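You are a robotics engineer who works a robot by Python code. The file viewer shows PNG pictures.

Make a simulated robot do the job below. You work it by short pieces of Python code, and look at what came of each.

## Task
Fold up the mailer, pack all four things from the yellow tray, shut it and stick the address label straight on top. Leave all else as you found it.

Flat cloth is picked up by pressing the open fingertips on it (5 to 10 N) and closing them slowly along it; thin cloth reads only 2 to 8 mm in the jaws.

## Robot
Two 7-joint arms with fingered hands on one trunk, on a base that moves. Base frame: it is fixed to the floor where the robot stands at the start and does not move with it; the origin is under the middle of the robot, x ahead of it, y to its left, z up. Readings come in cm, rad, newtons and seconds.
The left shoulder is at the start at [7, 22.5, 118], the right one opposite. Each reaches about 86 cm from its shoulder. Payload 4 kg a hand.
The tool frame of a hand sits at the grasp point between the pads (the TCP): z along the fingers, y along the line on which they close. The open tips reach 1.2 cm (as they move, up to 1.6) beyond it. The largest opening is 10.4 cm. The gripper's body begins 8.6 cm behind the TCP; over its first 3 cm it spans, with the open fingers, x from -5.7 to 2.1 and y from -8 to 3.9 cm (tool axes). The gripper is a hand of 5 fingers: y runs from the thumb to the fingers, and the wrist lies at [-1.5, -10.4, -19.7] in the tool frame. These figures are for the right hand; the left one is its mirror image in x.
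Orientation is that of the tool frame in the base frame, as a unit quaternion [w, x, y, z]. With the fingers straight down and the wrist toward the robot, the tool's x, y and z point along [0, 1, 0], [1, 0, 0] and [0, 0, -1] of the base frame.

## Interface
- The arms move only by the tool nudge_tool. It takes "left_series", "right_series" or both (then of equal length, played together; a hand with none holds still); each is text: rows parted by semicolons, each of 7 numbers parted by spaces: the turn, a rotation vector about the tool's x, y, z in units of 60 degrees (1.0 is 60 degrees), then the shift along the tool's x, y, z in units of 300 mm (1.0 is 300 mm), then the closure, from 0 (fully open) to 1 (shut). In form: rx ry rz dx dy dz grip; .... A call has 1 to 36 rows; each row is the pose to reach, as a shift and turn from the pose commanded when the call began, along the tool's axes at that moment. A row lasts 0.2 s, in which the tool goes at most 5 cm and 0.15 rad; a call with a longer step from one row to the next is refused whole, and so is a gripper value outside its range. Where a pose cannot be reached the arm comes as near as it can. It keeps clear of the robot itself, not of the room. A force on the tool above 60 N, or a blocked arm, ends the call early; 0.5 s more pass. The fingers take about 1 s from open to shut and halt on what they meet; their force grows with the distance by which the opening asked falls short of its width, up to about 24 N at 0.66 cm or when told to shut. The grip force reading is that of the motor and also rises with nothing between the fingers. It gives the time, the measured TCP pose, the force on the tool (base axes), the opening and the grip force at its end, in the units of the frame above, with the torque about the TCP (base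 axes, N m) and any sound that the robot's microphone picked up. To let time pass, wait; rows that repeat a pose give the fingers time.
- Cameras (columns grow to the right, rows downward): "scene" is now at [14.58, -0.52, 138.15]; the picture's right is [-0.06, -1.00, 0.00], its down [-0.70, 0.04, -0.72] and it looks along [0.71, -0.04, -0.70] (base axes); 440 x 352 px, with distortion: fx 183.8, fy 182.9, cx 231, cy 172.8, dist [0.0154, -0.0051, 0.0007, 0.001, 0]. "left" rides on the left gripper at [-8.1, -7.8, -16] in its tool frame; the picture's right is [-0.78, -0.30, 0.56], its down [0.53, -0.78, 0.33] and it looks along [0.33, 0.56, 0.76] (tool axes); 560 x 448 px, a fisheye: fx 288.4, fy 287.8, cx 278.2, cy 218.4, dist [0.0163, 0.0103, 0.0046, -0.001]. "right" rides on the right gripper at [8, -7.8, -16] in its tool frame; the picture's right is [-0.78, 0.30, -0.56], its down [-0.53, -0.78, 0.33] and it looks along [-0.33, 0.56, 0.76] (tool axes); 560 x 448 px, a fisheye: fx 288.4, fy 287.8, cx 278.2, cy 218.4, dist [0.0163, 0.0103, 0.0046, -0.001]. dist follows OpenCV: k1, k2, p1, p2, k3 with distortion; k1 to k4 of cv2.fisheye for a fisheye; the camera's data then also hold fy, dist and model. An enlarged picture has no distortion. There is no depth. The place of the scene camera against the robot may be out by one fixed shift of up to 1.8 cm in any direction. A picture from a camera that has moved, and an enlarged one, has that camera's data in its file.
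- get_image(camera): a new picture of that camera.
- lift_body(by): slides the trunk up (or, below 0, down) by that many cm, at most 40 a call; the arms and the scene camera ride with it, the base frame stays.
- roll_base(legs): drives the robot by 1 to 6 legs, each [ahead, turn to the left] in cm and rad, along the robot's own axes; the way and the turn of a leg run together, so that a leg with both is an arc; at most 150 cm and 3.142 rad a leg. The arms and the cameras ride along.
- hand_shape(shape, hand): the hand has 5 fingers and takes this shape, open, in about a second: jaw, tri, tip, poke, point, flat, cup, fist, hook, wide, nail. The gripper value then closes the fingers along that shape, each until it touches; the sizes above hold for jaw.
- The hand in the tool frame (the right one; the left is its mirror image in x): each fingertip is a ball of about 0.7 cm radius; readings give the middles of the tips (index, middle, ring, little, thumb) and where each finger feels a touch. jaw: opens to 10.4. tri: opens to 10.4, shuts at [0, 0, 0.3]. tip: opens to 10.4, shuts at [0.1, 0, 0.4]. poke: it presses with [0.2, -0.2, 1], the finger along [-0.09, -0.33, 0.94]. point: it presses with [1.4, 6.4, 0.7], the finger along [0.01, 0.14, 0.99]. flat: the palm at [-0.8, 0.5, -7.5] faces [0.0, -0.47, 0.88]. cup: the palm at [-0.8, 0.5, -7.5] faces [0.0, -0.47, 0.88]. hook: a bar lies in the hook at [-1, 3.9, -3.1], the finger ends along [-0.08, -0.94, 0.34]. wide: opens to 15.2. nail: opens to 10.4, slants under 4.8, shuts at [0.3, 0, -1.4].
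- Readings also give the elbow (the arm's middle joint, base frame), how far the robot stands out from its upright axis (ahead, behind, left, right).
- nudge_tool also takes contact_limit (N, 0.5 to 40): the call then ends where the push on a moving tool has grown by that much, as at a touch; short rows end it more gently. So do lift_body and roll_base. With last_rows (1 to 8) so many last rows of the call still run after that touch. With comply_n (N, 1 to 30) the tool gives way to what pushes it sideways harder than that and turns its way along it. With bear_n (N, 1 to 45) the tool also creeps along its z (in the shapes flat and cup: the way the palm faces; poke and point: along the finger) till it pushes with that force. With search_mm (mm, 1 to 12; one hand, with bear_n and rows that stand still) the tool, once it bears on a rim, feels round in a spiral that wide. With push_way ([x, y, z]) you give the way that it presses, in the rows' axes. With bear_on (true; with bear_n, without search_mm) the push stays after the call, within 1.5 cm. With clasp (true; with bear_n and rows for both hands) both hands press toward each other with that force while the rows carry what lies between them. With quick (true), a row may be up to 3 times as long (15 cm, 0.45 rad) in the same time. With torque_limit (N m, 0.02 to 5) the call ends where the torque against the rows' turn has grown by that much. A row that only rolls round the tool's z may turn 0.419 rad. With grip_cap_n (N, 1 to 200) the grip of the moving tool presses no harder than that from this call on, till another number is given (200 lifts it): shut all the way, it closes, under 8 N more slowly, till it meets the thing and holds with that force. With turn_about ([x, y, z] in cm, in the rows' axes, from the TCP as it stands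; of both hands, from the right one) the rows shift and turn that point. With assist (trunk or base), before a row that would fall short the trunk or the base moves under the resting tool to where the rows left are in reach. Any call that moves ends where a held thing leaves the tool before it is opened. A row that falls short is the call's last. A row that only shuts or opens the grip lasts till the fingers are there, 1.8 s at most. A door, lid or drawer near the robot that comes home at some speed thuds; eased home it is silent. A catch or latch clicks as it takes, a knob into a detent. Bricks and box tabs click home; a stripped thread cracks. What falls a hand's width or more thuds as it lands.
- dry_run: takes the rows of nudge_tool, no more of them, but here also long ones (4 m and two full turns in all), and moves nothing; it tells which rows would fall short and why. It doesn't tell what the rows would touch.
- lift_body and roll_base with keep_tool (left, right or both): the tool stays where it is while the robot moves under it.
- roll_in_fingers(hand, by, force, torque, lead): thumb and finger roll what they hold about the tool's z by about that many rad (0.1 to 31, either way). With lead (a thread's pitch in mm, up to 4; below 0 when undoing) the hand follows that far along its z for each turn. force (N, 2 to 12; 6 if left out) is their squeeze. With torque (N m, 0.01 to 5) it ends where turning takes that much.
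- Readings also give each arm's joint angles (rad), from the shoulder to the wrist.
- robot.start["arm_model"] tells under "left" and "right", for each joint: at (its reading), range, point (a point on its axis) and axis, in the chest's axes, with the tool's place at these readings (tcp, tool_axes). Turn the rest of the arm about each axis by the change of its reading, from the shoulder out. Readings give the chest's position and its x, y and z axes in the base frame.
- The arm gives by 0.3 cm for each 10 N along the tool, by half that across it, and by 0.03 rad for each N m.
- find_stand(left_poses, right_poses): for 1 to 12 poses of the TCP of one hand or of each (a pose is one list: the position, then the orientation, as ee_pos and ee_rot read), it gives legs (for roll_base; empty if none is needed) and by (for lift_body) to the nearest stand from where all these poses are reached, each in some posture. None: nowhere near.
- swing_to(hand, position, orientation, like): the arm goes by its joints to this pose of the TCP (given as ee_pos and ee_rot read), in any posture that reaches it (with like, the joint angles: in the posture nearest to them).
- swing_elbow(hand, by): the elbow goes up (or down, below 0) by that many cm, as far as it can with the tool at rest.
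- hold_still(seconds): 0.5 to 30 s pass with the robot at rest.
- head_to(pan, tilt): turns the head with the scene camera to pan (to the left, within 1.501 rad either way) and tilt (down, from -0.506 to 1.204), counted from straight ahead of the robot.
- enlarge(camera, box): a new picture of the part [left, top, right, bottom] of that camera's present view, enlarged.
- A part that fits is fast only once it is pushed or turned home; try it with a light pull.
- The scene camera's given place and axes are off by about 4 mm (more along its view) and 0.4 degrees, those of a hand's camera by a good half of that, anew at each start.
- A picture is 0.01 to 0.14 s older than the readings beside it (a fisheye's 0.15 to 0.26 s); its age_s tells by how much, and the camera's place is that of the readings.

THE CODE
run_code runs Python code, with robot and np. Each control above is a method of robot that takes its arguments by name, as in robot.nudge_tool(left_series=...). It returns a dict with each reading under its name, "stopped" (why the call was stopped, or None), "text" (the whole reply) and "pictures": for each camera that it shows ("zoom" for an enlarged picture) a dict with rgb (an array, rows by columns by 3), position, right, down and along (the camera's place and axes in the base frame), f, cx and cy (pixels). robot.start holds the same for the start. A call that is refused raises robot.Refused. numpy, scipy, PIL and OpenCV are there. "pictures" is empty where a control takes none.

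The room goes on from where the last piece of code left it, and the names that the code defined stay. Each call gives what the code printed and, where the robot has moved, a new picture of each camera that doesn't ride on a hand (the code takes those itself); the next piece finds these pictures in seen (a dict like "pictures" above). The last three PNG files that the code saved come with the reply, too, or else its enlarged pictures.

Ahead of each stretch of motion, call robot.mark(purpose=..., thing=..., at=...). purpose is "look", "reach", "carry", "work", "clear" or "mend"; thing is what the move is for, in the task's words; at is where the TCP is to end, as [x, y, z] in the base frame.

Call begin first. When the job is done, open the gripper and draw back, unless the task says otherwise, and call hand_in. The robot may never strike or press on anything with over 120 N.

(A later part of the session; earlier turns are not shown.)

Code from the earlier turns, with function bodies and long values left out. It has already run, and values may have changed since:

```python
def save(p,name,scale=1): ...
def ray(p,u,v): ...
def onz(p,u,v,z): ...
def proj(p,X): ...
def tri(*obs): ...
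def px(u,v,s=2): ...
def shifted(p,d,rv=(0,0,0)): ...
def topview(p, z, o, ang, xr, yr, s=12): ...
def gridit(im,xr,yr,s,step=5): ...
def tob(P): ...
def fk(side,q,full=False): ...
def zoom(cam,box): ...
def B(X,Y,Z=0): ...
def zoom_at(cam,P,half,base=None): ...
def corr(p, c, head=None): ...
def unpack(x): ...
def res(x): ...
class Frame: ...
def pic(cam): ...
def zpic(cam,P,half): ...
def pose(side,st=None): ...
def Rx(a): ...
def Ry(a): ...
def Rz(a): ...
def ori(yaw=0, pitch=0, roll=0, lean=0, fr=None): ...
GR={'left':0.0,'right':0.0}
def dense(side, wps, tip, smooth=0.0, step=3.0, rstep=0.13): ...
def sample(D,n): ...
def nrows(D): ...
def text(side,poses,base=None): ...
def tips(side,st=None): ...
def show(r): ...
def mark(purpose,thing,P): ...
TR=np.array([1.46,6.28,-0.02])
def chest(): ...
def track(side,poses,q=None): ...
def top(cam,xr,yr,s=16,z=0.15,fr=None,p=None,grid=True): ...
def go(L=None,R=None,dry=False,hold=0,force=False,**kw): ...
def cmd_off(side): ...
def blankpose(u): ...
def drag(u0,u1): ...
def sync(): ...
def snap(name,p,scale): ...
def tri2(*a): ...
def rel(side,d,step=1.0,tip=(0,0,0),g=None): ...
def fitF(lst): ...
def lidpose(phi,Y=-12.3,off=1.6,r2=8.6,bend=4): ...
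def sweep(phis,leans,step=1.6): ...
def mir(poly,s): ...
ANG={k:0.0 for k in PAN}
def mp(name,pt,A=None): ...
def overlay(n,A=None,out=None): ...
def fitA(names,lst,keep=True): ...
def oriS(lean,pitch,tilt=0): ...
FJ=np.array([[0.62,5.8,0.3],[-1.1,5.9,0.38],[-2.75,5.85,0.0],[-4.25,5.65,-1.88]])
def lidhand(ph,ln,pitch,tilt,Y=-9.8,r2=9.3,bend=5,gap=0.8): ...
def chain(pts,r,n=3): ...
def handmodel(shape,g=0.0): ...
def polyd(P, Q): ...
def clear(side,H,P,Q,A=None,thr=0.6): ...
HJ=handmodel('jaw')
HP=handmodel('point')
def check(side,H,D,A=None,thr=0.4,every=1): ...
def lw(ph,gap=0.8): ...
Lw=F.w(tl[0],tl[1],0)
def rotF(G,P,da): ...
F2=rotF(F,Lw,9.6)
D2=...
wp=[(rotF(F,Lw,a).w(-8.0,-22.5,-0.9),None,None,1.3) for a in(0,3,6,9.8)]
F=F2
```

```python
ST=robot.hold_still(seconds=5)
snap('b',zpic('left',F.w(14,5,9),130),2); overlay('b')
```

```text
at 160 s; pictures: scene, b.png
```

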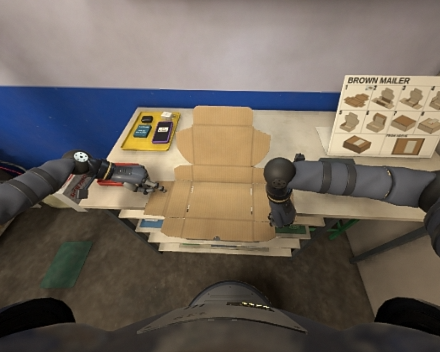

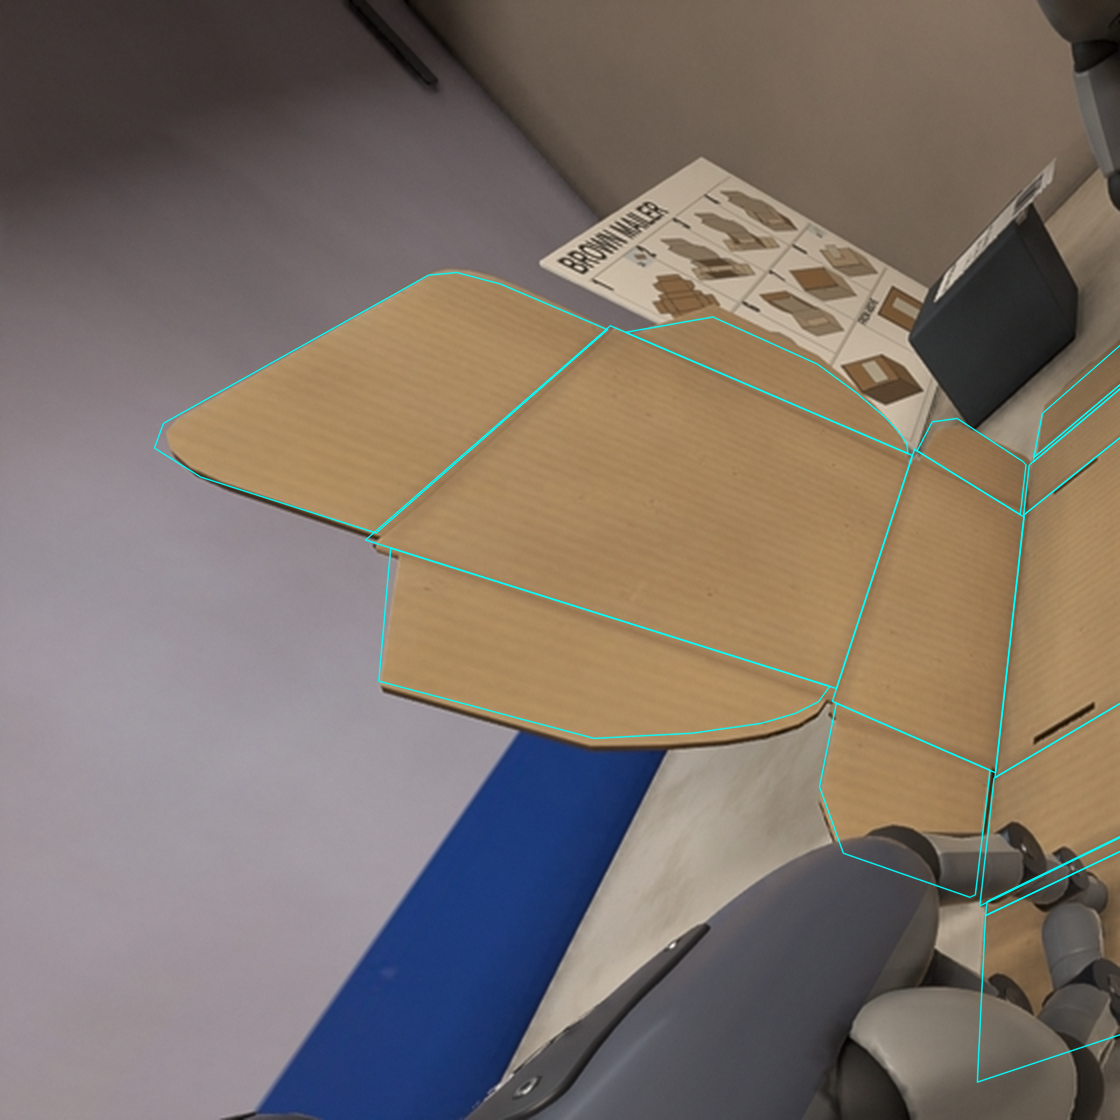

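```python
def lw(ph,gap=0.8):
    u=np.clip((ph-57)/85,0,1); v=np.clip((ph-105)/25,0,1); w=np.clip((ph-135)/38,0,1)
    return lidhand(ph,60+26*u,-120-10*v,15-7*v+14*w,Y=-5.6+0.6*w,r2=18.3-0.8*v-9*w,bend=5,gap=gap)
for ph in(100,130,150,165,175):
    P,Q,d=lw(ph); print(ph,F.b(P),clear('right',HJ,P-Q@FJ[0],Q,dict(ANG,back=ph,lid=5)))
sync()
t0=tips('right')[0]
D1=dense('right',[(F.w(t0+[-1.2,0,0]),None,None,1.2),(F.w(t0+[-1.2,0,5]),None,None,3),(F.w(4,-24,15),ori(-110,-55),None,4),(F.w(17.5,-17,22),oriS(48,-100,10),None,4)],TR,smooth=0.4)
check('right',HP,D1)
ps=go(R=D1,dry=True)
P,Q,g=ps['right'][-1]; print(clear('right',HJ,P,Q,thr=1))
seq=[(lw(57,2.6)[0]-lw(57)[1]@FJ[0],lw(57)[1])]+[(lw(ph)[0]-lw(ph)[1]@FJ[0],lw(ph)[1]) for ph in list(range(60,176,8))+[175]]
for a in track('right',ps['right']+seq)[-17:]: print(a[0],round(a[1],2),a[3],a[4])
```

```text
100 [ 3.89 -5.6  25.07] [('ring', 'lid', 0.5), ('ring', 'tuck', 0.0), ('lit', 'lid', -0.0), ('lit', 'tuck', 0.0)]
130 [-6.61 -5.6  20.28] [('ring', 'tuck', 0.4), ('lit', 'lid', -0.0), ('lit', 'tuck', 0.3)]
150 [-9.13 -5.36 13.38] [('lit', 'lid', 0.0)]
165 [-8.45 -5.13  8.29] [('lit', 'lid', 0.0)]
175 [-7.72 -5.    5.44] [('lit', 'floor', 0.6), ('lit', 'lid', -0.0), ('lit', 'dustR', 0.5)]
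18 rows: every row is in reach
  end right q [ 1.03  1.08 -1.1   1.74 -1.04  0.73 -1.86] elb [-20.28 -54.67  31.89] wr [  5.82 -37.83  32.31] maxerr 4.638978928000127e-14
[]
[ 1.04  0.58 -0.98  1.17 -0.92  1.04 -2.38] 0.0 [-10.83 -42.84  26.55] [ 17.51 -30.15  27.49]
[ 1.01  0.66 -0.97  1.34 -0.95  0.98 -2.31] 0.0 [-12.31 -45.03  26.52] [ 14.86 -30.16  28.88]
[ 0.97  0.73 -0.95  1.5  -0.97  0.93 -2.27] 0.0 [-13.92 -47.02  26.53] [ 11.97 -30.21  30.05]
[ 0.93  0.8  -0.94  1.64 -0.99  0.88 -2.24] 0.0 [-15.61 -48.82  26.57] [  8.93 -30.27  30.84]
[ 0.88  0.87 -0.92  1.78 -1.02  0.82 -2.22] 0.0 [-17.41 -50.46  26.63] [  5.79 -30.32  31.25]
[ 0.83  0.93 -0.9   1.91 -1.04  0.77 -2.22] 0.0 [-19.3  -51.94  26.71] [  2.59 -30.37  31.25]
[ 0.76  0.99 -0.88  2.03 -1.07  0.71 -2.24] 0.0 [-21.28 -53.26  26.83] [ -0.61 -30.42  30.84]
[ 0.66  1.03 -0.84  2.1  -1.05  0.67 -2.32] 0.0 [-23.28 -54.09  26.35] [ -3.14 -30.65  29.48]
[ 0.51  1.03 -0.76  2.12 -0.96  0.7  -2.51] 0.0 [-25.28 -54.14  24.74] [ -4.57 -31.08  26.86]
[ 0.37  1.   -0.69  2.11 -0.91  0.76 -2.68] 0.0 [-27.25 -53.74  22.82] [ -5.76 -31.34  24.  ]
[ 0.24  0.96 -0.62  2.11 -0.9   0.82 -2.82] 0.0 [-29.3  -53.14  20.99] [ -7.08 -31.43  21.29]
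[ 0.15  0.94 -0.6   2.11 -0.98  0.83 -2.86] 0.0 [-30.85 -52.82  20.06] [ -8.46 -31.29  19.43]
[ 0.12  0.91 -0.6   2.08 -1.07  0.85 -2.86] 0.0 [-31.47 -52.24  19.17] [ -8.83 -31.01  17.72]
[ 0.11  0.88 -0.61  2.04 -1.15  0.87 -2.85] 0.0 [-31.66 -51.54  18.31] [ -8.75 -30.66  16.18]
[ 0.11  0.84 -0.63  2.   -1.23  0.89 -2.83] 0.0 [-31.45 -50.75  17.49] [ -8.26 -30.25  14.83]
[ 0.14  0.81 -0.65  1.95 -1.29  0.91 -2.81] 0.0 [-30.85 -49.9   16.77] [ -7.39 -29.77  13.72]
[ 0.12  0.79 -0.64  1.93 -1.31  0.92 -2.82] 0.0 [-31.14 -49.53  16.35] [ -7.45 -29.71  13.11]
at 160 s; pictures: scene
```

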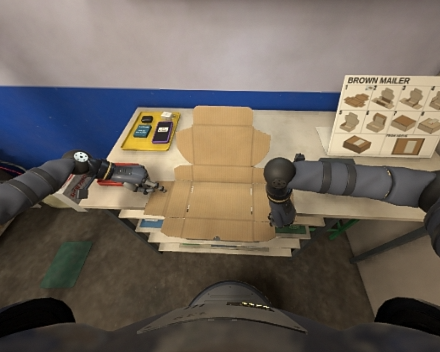

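```python
mark('reach','mailer lid',lw(57)[0])
r=go(R=D1)
ST=robot.hand_shape(shape='jaw',hand='right'); GR['right']=0
D2=dense('right',[(F.w(22,-12,21.5),oriS(56,-114,14),None,2.5),(*lw(57,2.4)[:2],None,2.5)]+[(*lw(ph)[:2],None,2.6) for ph in list(range(62,171,9))],FJ[0],rstep=0.11,smooth=0.3)
check('right',HJ,dense('right',[(F.w(22,-12,21.5),oriS(56,-114,14),None,2.5),(*lw(57,2.4)[:2],None,2.5)],FJ[0]))
mark('work','mailer back wall',lw(170)[0])
r=go(R=D2,hold=2)
snap('a',zpic('scene',F.w(-2,0,2),90),2.5); snap('c',pic('left'),2); A=dict(ANG,back=170,lid=5); overlay('a',A); overlay('c',A)
```

```text
t 164.1 stopped: None
  left tcp [ 1.98 27.15 -0.23] idx [ 2.14 20.81  0.71] thumb [ 0.96 24.09  2.99] F [ 0.93 -1.67 14.7 ] w 0.0 gf 0.1 q [0.654, 1.077, -0.979, 1.463, 2.016, -1.026, -1.379] elb [-27.86  46.78  27.09]
  right tcp [ 11.99 -17.47  25.2 ] idx [ 17.55 -16.95  22.02] thumb [ 15.82 -19.67  24.56] F [-0.12 -0.49  0.  ] w 9.63 gf 0.1 q [0.909, 1.038, -0.932, 1.737, -1.138, 0.784, -1.813] elb [-20.29 -53.87  29.73]
  * left_still pressing with : 14
  * left_touch : [[-1.37, 6.39, 0.34], None, None, None, None]
  * right joints allow a turn about the tool's z of : [1.92, -0.873]
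t 170.7 stopped: None
  left tcp [ 2.07 27.16 -0.05] idx [ 2.31 20.84  0.73] thumb [ 1.06 24.1   3.17] F [ 0.76 -0.7  16.3 ] w 0.0 gf 0.1 q [0.653, 1.073, -0.979, 1.457, 2.018, -1.025, -1.384] elb [-28.05  46.44  27.23]
  right tcp [-12.27  -8.72   8.06] idx [-7.87 -4.87  6.89] thumb [-17.03 -11.99   9.65] F [-1.86 -0.88  5.3 ] w 10.38 gf 0.0 q [0.246, 0.897, -0.813, 1.957, -1.173, 0.796, -2.871] elb [-28.84 -51.78  19.26]
  * left_mean force : [1.07, -0.57, 14.93]
  * left_still pressing with : 14
  * left_touch : [[-1.38, 6.2, 0.42], None, None, None, None]
  * right_mean force : [-1.98, -0.78, 3.89]
  * right_touch : [None, None, None, [-4.64, 6.34, -1.72], None]
  * right joints allow a turn about the tool's z of : [6.283, 0.0]
at 171 s; pictures: scene, a.png, c.png
```

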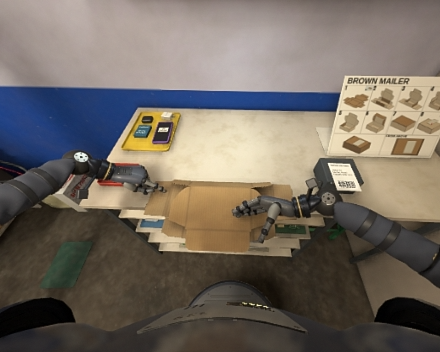

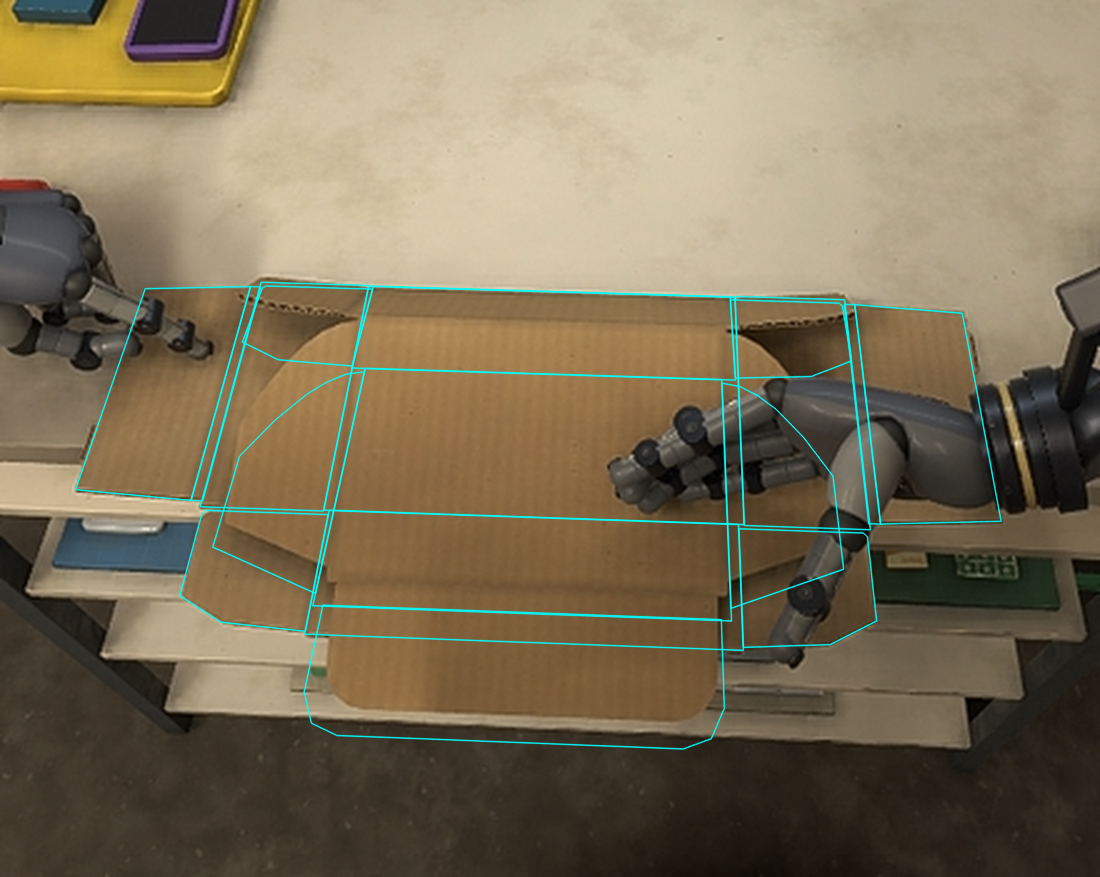

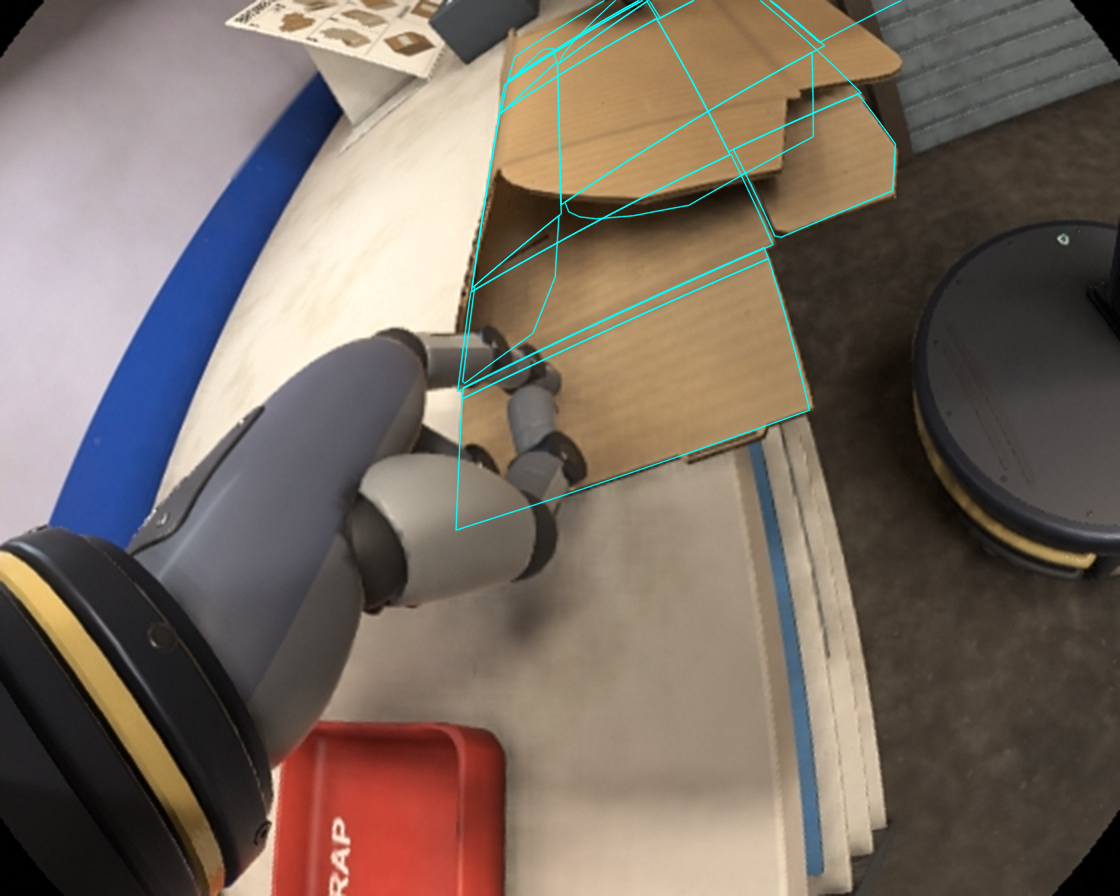

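```python
ANG['back']=125;ANG['lid']=70
fitA(['back','lid','tuck'],[('c',497,174,'back',(14.25,11.25)),('a',358,320,'back',(14.25,11.25)),('a',729,329,'back',(14.25,-11.25)),('c',801,93,'lid',(28.75,10.45)),('c',780,172,'dustL',(25.8,16.3)),('a',327,582,'lid',(28.75,10.45)),('a',727,595,'lid',(28.75,-10.45)),('a',238,297,'earBL',(12.5,18.2)),('a',500,716,'tuck',(34.9,1.2))])
print(mp('lid',(28.75,0)),mp('tuck',(34.9,0))); overlay('a'); overlay('c')
```

```text
{'back': np.float64(140.4), 'lid': np.float64(54.1), 'tuck': np.float64(10.2)} res [ -0.  10. -12.  -2.  10.   1.  -0.   1.  -3.  -1.  -1.  -0.  -0.   1.  -2.   8.  -4.  -2.]
[-11.74   0.     0.79] [-17.32   0.    -1.8 ]
at 171 s; pictures: a.png, c.png
```

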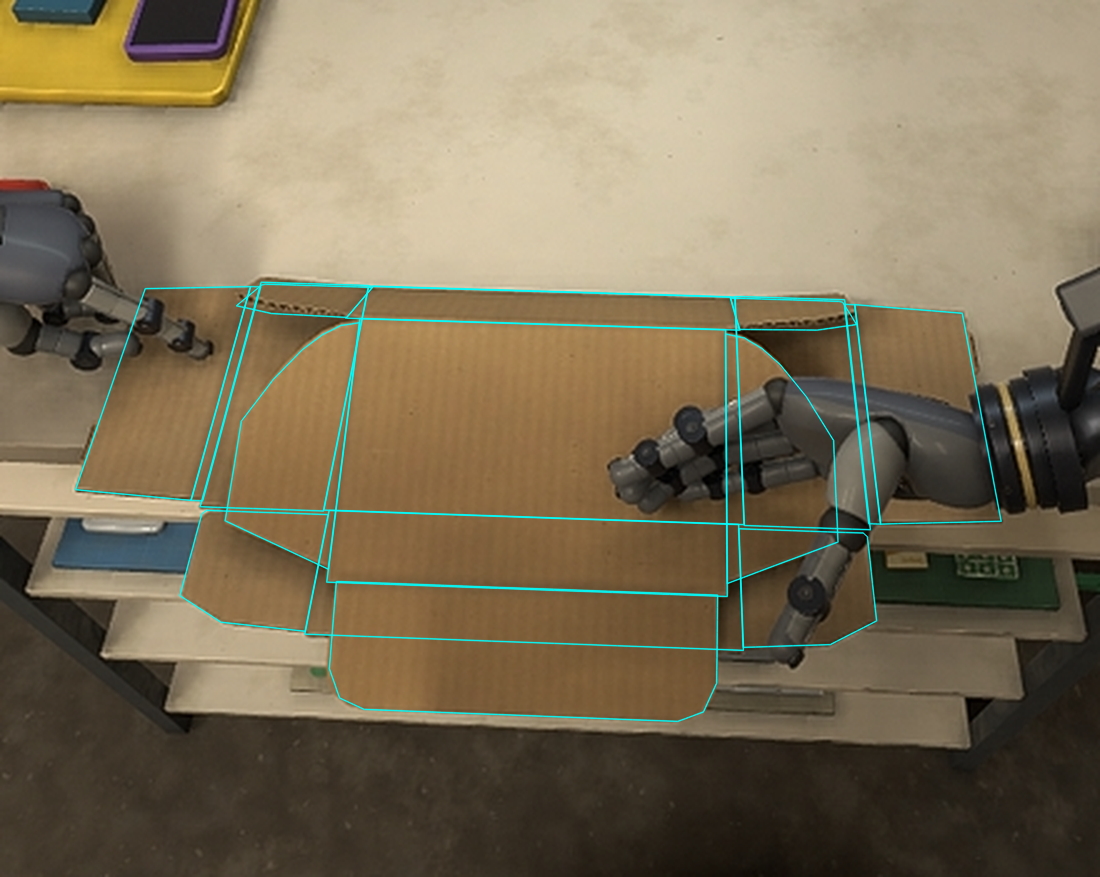

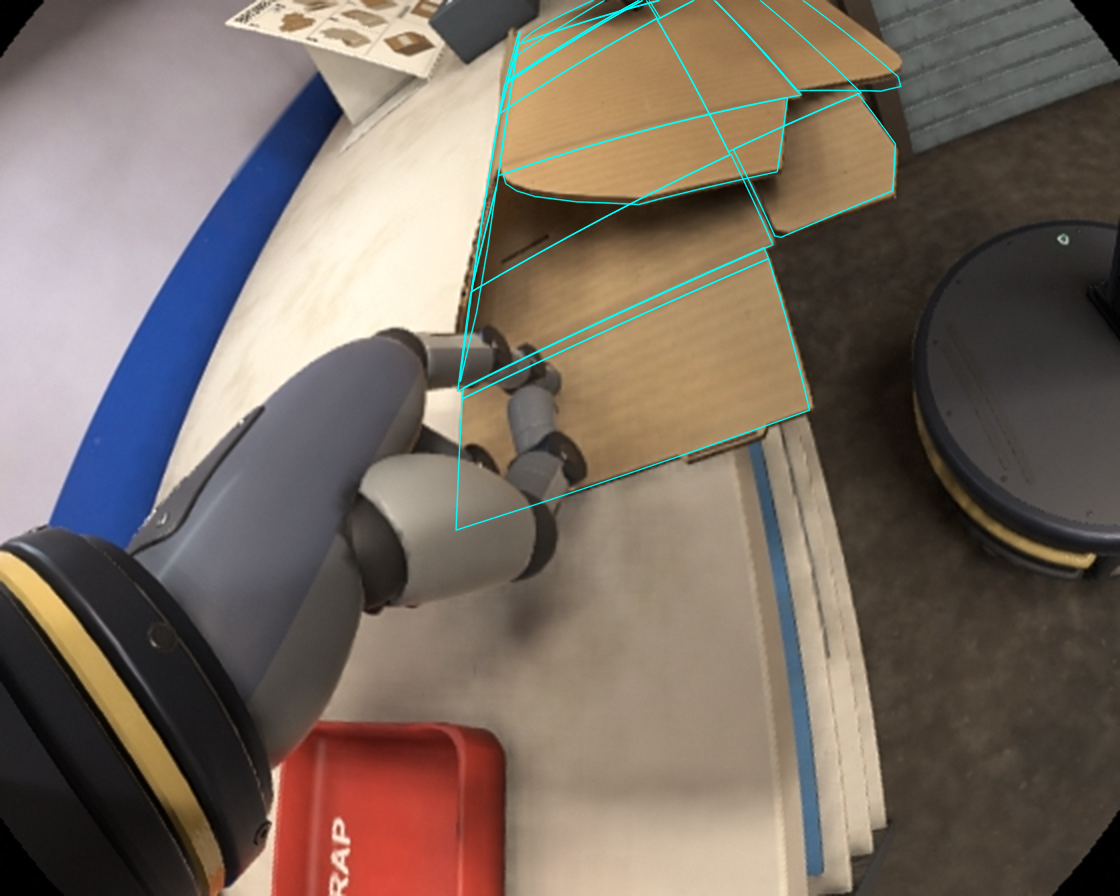

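```python
ST=robot.hold_still(seconds=6); print(ST['right_mean force'])
sync()
mark('clear','mailer lid',lw(62,2.5)[0])
D2=dense('right',[(*lw(ph)[:2],None,3.0) for ph in list(range(165,70,-9))]+[(*lw(70,1.5)[:2],None,3.0)],FJ[0],rstep=0.12,smooth=0.3)
r=go(R=D2)
snap('a',zpic('scene',F.w(2,0,8),100),2.5); snap('c',pic('left'),2); overlay('a',dict(ANG,back=70,lid=20,tuck=0)); overlay('c',dict(ANG,back=70,lid=20,tuck=0))
```

```text
[-1.63, -0.04, 4.19]
t 180.0 stopped: None
  left tcp [ 2.09 27.21 -0.12] idx [ 2.22 20.89  0.83] thumb [ 1.07 24.16  3.1 ] F [ 0.22 -0.36 13.5 ] w 9.59 gf 0.0 q [0.654, 1.077, -0.979, 1.464, 2.014, -1.028, -1.379] elb [-28.07  46.82  27.23]
  right tcp [11.84 -8.36 25.92] idx [16.57 -5.69 23.49] thumb [  7.24 -10.56  28.89] F [-0.77 -0.22  0.4 ] w 10.38 gf 0.2 q [0.902, 0.689, -0.829, 1.491, -1.059, 1.0, -2.244] elb [-14.27 -46.18  24.56]
  * left_still pressing with : 14
  * left_touch : [[-1.35, 6.39, 0.33], None, None, None, None]
  * right joints allow a turn about the tool's z of : [1.745, -0.698]
at 180 s; pictures: scene, a.png, c.png
```

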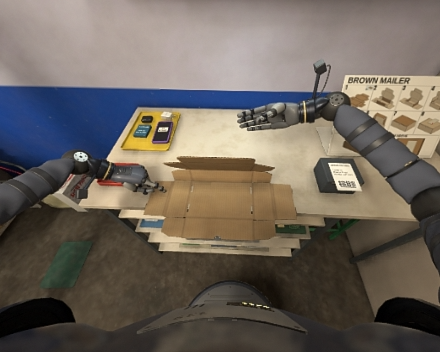

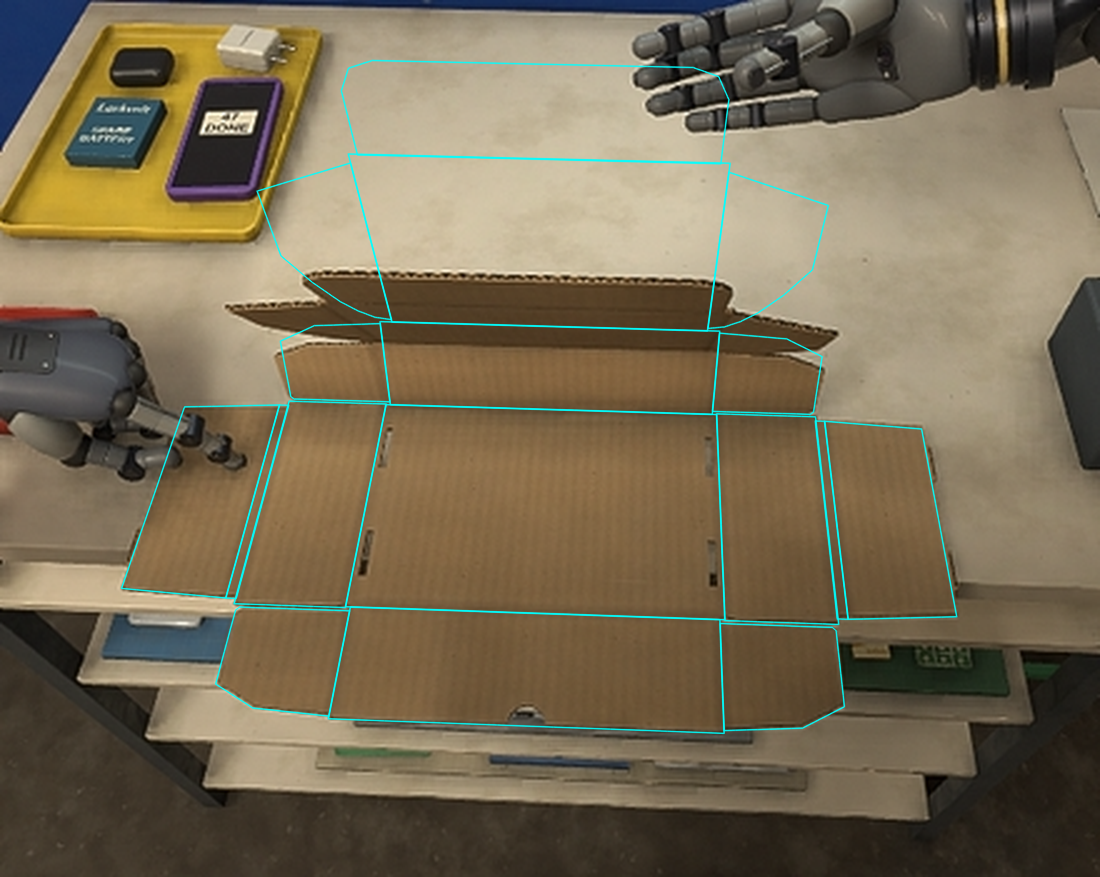

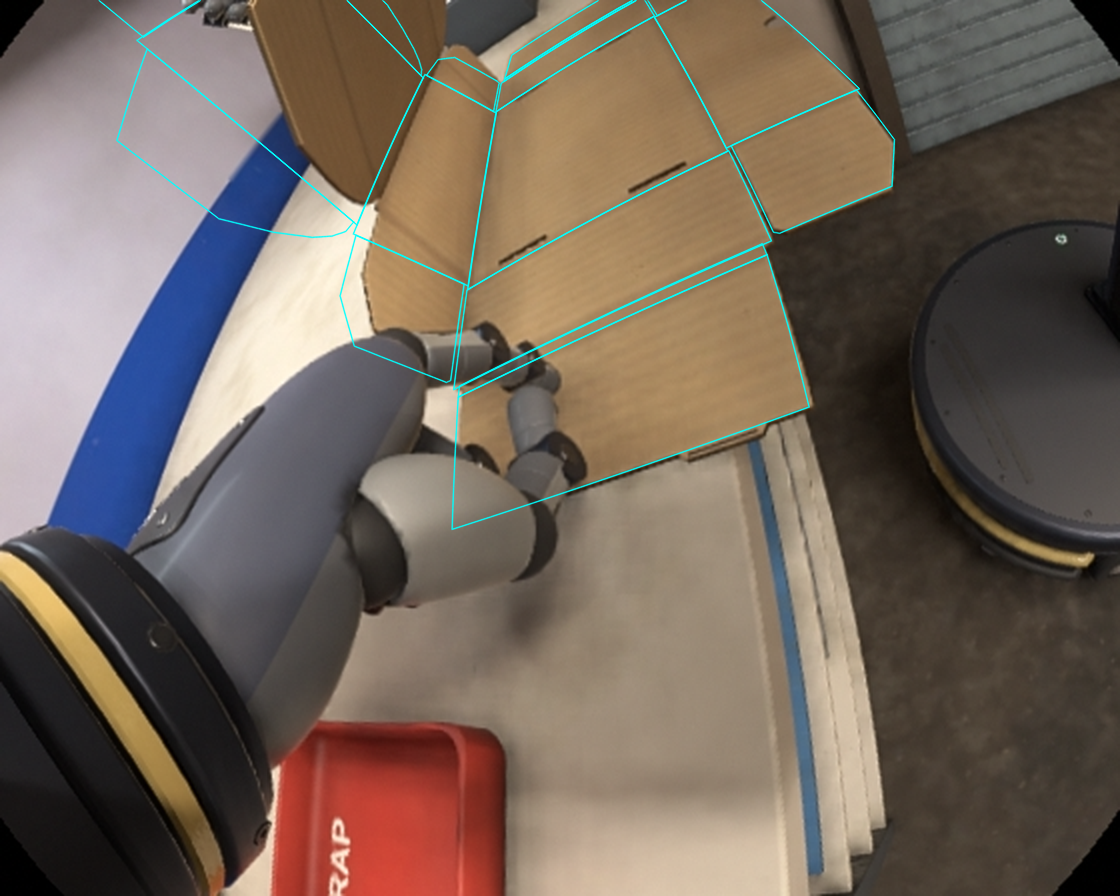

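```python
F=fitF([('a',721,619,(-7.59,-11.31)),('a',955,614,(-6.95,-25.65)),('a',922,426,(6.69,-25.64)),('a',124,586,(-6.93,25.62)),('a',351,605,(-7.56,11.33)),('a',185,404,(6.68,25.59)),('c',733,147,(-7.56,11.33))])
ANG.update(back=88,lid=30,tuck=0)
fitA(['back','lid','tuck'],[('c',378,205,'back',(14.25,11.25)),('c',363,277,'earBL',(13.8,15.7)),('a',275,354,'earBL',(12.5,18.2)),('a',225,306,'dustL',(25.8,16.3)),('a',838,332,'dustR',(25.8,-16.3)),('a',520,274,'tuck',(34.9,0.3)),('c',299,151,'dustL',(20.4,16.3))])
print(mp('lid',(28.75,0)),mp('tuck',(34.9,0))); overlay('a'); overlay('c')
```

```text
in F [ 0.17 -0.01  0.  ] dang 0.08 in T [4.58 2.03 0.  ] 0.27 res 0.43
{'back': np.float64(88.6), 'lid': np.float64(32.3), 'tuck': np.float64(-5.9)} res [ -5.   3.  -3.  -6.  -1.   1.   2.   5.   1.  -5. -13.  -1.   1.  -3.]
[ 0.21  0.   19.32] [-2.38  0.   24.9 ]
at 180 s; pictures: a.png, c.png
```

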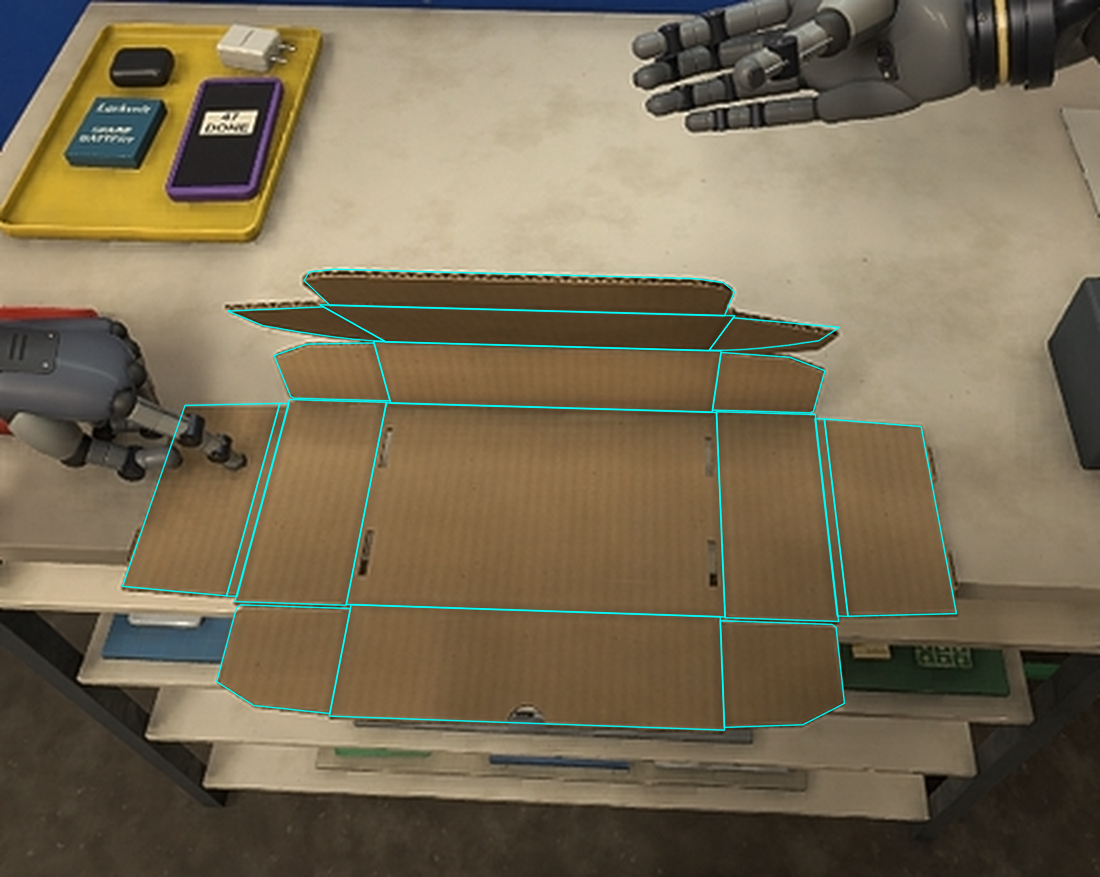

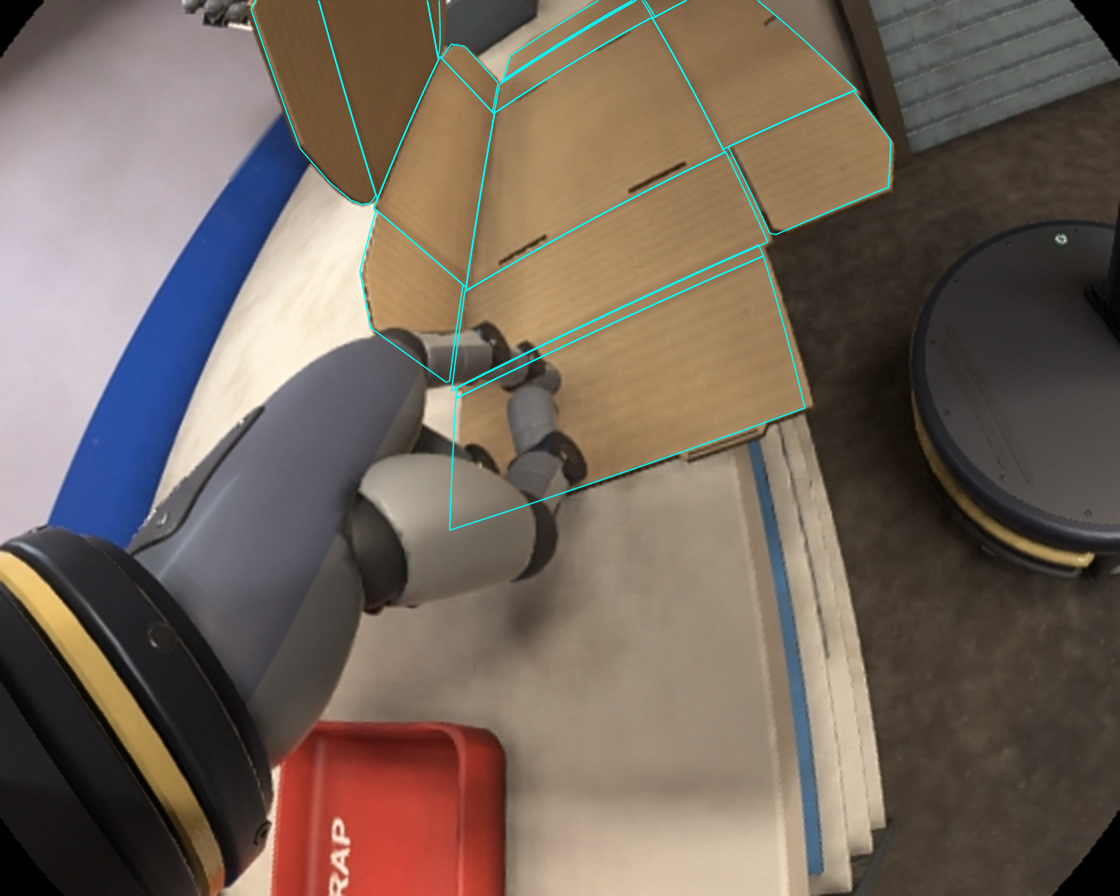

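```python
def lidgrip(th,delta,Y=-10.4,r2=7.8,wall=88):
    a=np.radians(wall); b=np.radians(th)
    m=np.array([7.5+6.75*np.cos(a)+r2*np.cos(b),Y,0.13+6.75*np.sin(a)+r2*np.sin(b)])
    return F.w(m),oriS(th-delta,-90,0)
TM=np.array([-2.1,0,0])
HJg=lambda g: handmodel('jaw',g)
D1=dense('right',[(F.w(13,-17,19),oriS(75,-105,8),0.15,3.5),(*lidgrip(121,36,-19.5),0.4,3),(*lidgrip(121,36,-10.4),0.45,2)],TM,smooth=0.35)
check('right',HJg,D1,thr=0.3)
ps=go(R=D1,dry=True)
for th in(121,100,80,62):
    P,Q=lidgrip(th,47); print(th,clear('right',HJg(0.5),P-Q@TM,Q,dict(ANG,back=88,lid=th-88)))
```

```text
row 12 [('thumb', 'dustR', 0.2)]
13 rows: every row is in reach
  end right q [-0.    0.56 -0.31  1.95 -1.48  0.48 -2.6 ] elb [-34.24 -43.98  11.76] wr [ -6.64 -30.12  15.07] maxerr 3.142696061245355e-14
121 [('lit', 'dustR', -0.2), ('thumb', 'lid', -0.2), ('thumb', 'dustR', -0.5)]
100 [('lit', 'dustR', -0.2), ('thumb', 'lid', -0.2), ('thumb', 'dustR', -0.5)]
80 [('lit', 'dustR', -0.2), ('thumb', 'lid', -0.2), ('thumb', 'dustR', -0.5)]
62 [('lit', 'dustR', -0.2), ('thumb', 'lid', -0.2), ('thumb', 'dustR', -0.5)]
at 180 s; pictures: scene
```

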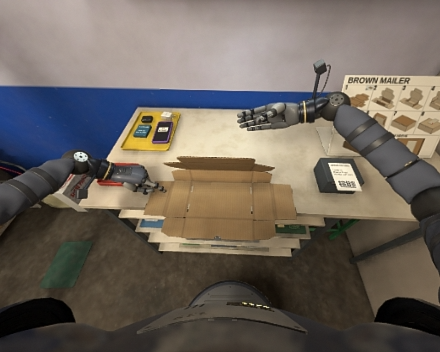

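```python
D1=dense('right',[(F.w(13,-17,19),oriS(75,-105,8),0.15,3.5),(*lidgrip(121,38,-19.5),0.3,3),(*lidgrip(121,40,-10.4),0.35,2)],TM,smooth=0.35)
mark('reach','mailer lid',lidgrip(121,40)[0])
r=go(R=D1)
mark('work','mailer lid',lidgrip(62,47)[0])
D2=dense('right',[(*lidgrip(th,47),0.5,1.5) for th in(116,105,95,85,75,63)],TM,rstep=0.1)
r=go(R=D2,hold=2); print(r['right_fingertips'])
snap('a',zpic('scene',F.w(4,0,8),100),2.5); snap('c',pic('left'),2); A=dict(ANG,back=88,lid=-25); overlay('a',A); overlay('c',A)
```

```text
t 183.1 stopped: None
  left tcp [ 1.98 27.24 -0.11] idx [ 2.12 20.92  0.84] thumb [ 0.96 24.19  3.11] F [ 0.68  0.25 15.4 ] w 0.0 gf 0.1 q [0.653, 1.075, -0.979, 1.461, 2.016, -1.026, -1.381] elb [-28.04  46.88  27.06]
  right tcp [  4.07 -10.22  15.75] idx [ 8.08 -9.86 15.64] thumb [ 0.12 -9.93 16.29] F [-0.85 -0.1   0.5 ] w 6.65 gf 0.1 q [0.175, 0.817, -0.625, 1.967, -1.326, 0.206, -2.522] elb [-30.08 -49.69  17.31]
  * left_still pressing with : 14
  * left_touch : [[-1.45, 6.33, 0.53], None, None, None, None]
  * right joints allow a turn about the tool's z of : [0.0, 0.0]
t 186.4 stopped: None
  left tcp [ 1.97 27.21 -0.06] idx [ 2.12 21.05  0.78] thumb [ 0.94 24.14  3.15] F [-1.12  1.72 14.1 ] w 9.61 gf 0.1 q [0.654, 1.077, -0.979, 1.461, 2.014, -1.031, -1.382] elb [-28.04  46.88  27.06]
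  right tcp [ 13.28 -10.7   14.44] idx [ 14.59 -10.35  12.05] thumb [ 12.44 -10.43  17.33] F [ 1.05 -2.83  0.7 ] w 4.14 gf 0.7 q [0.789, 0.742, -0.894, 1.553, -1.405, 0.967, -1.279] elb [-17.08 -47.43  23.27]
  * left_mean force : [-0.73, 1.22, 13.74]
  * left_still pressing with : 14
  * left_touch : [[-1.45, 6.33, 0.52], None, None, None, None]
  * right_mean force : [1.94, -1.83, 1.21]
  * right_touch : [None, None, [-3.26, 2.25, 0.08], [-4.89, 3.19, -4.03], [0.42, -2.85, -6.02]]
  * right joints allow a turn about the tool's z of : [1.571, -1.222]
[[0.61, 2.65, 0.37], [-1.13, 2.9, 0.41], [-2.79, 2.66, 0.12], [-4.08, 3.67, -1.26], [-0.02, -3.01, 0.26]]
at 186 s; pictures: scene, a.png, c.png
```

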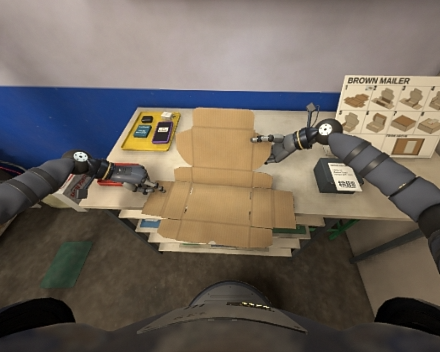

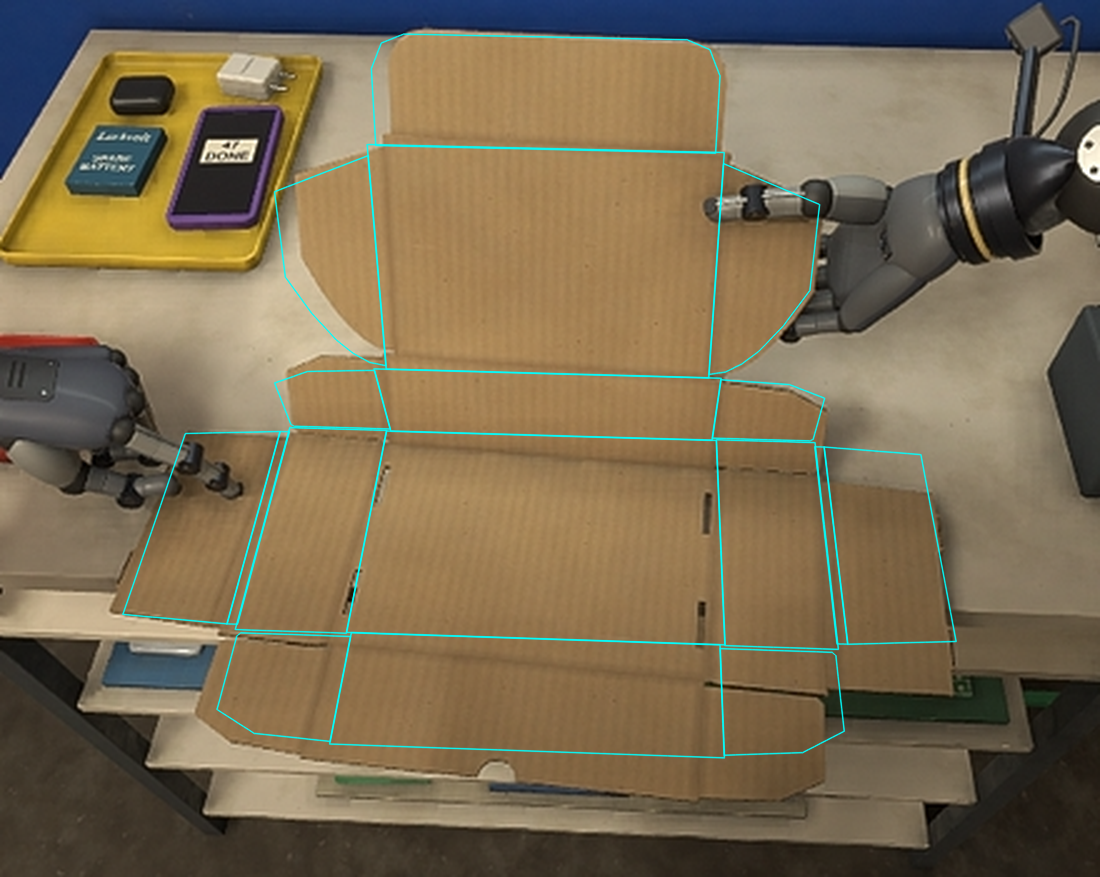

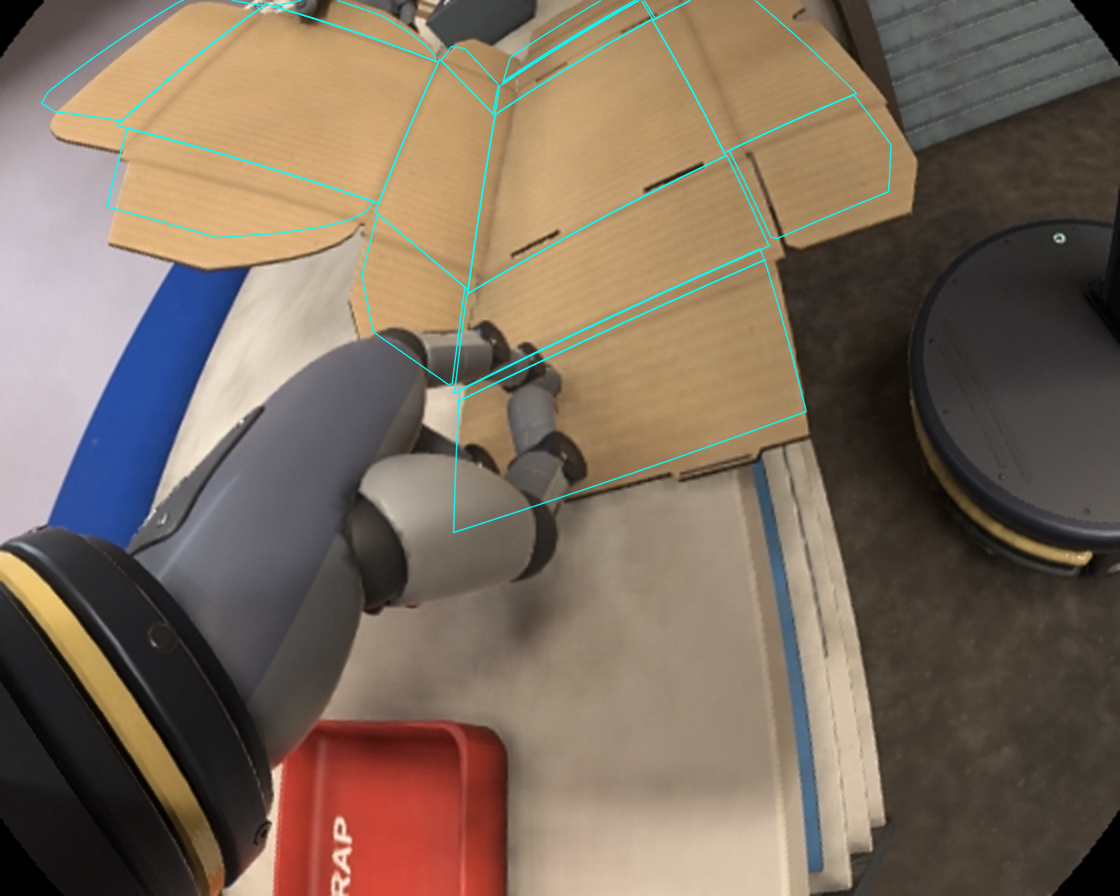

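```python
F=fitF([('a',705,682,(-7.59,-11.31)),('a',951,693,(-6.95,-25.65)),('a',930,490,(6.69,-25.64)),('a',110,612,(-6.93,25.62)),('a',327,644,(-7.56,11.33)),('c',750,152,(-7.56,11.33))])
ANG.update(back=72,lid=-10,tuck=0)
fitA(['back','lid'],[('c',364,228,'back',(14.25,11.25)),('c',349,300,'earBL',(13.8,15.7)),('c',108,243,'dustL',(25.8,16.3)),('a',296,178,'dustL',(25.8,16.3)),('a',384,135,'lid',(28.75,10.45)),('a',730,153,'lid',(28.75,-10.45))])
sync()
mark('clear','mailer lid',lidgrip(95,20,-19)[0])
D=dense('right',[(*lidgrip(80,35,-11,wall=80),0.25,1.5),(*lidgrip(95,30,-12.5,wall=84),0.0,1.5),(*lidgrip(98,30,-20,wall=85),0.0,2.5)],TM,rstep=0.1,smooth=0.3)
r=go(R=D)
snap('a',zpic('scene',F.w(4,0,8),100),2.5); snap('c',pic('left'),2); A=dict(ANG,back=85,lid=15); overlay('a',A); overlay('c',A)
```

```text
in F [-1.49  0.47  0.  ] dang -3.5 in T [3.09 2.49 0.  ] -3.23 res 0.34
{'back': np.float64(68.1), 'lid': np.float64(-9.1)} res [-1.  3. -2. -5.  1. -2. -1. -3.  2. -2.  1.  1.]
t 189.5 stopped: None
  left tcp [ 1.74 27.01 -0.16] idx [ 2.33 20.86  0.69] thumb [ 0.9  23.89  3.05] F [-1.12  2.24 13.7 ] w 9.61 gf 0.0 q [0.654, 1.077, -0.979, 1.461, 2.012, -1.031, -1.381] elb [-29.34  44.71  27.06]
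  right tcp [  7.99 -20.01  16.4 ] idx [ 13.51 -19.75  14.84] thumb [  2.39 -19.8   18.73] F [ 0.15  0.28 -0.5 ] w 10.27 gf 0.1 q [0.073, 1.04, -0.442, 1.957, -1.07, 0.335, -2.433] elb [-27.56 -57.26  22.86]
  * left_still pressing with : 14
  * left_touch : [[-1.44, 6.51, 0.49], None, None, None, None]
  * right joints allow a turn about the tool's z of : [6.283, -0.349]
at 189 s; pictures: scene, a.png, c.png
```

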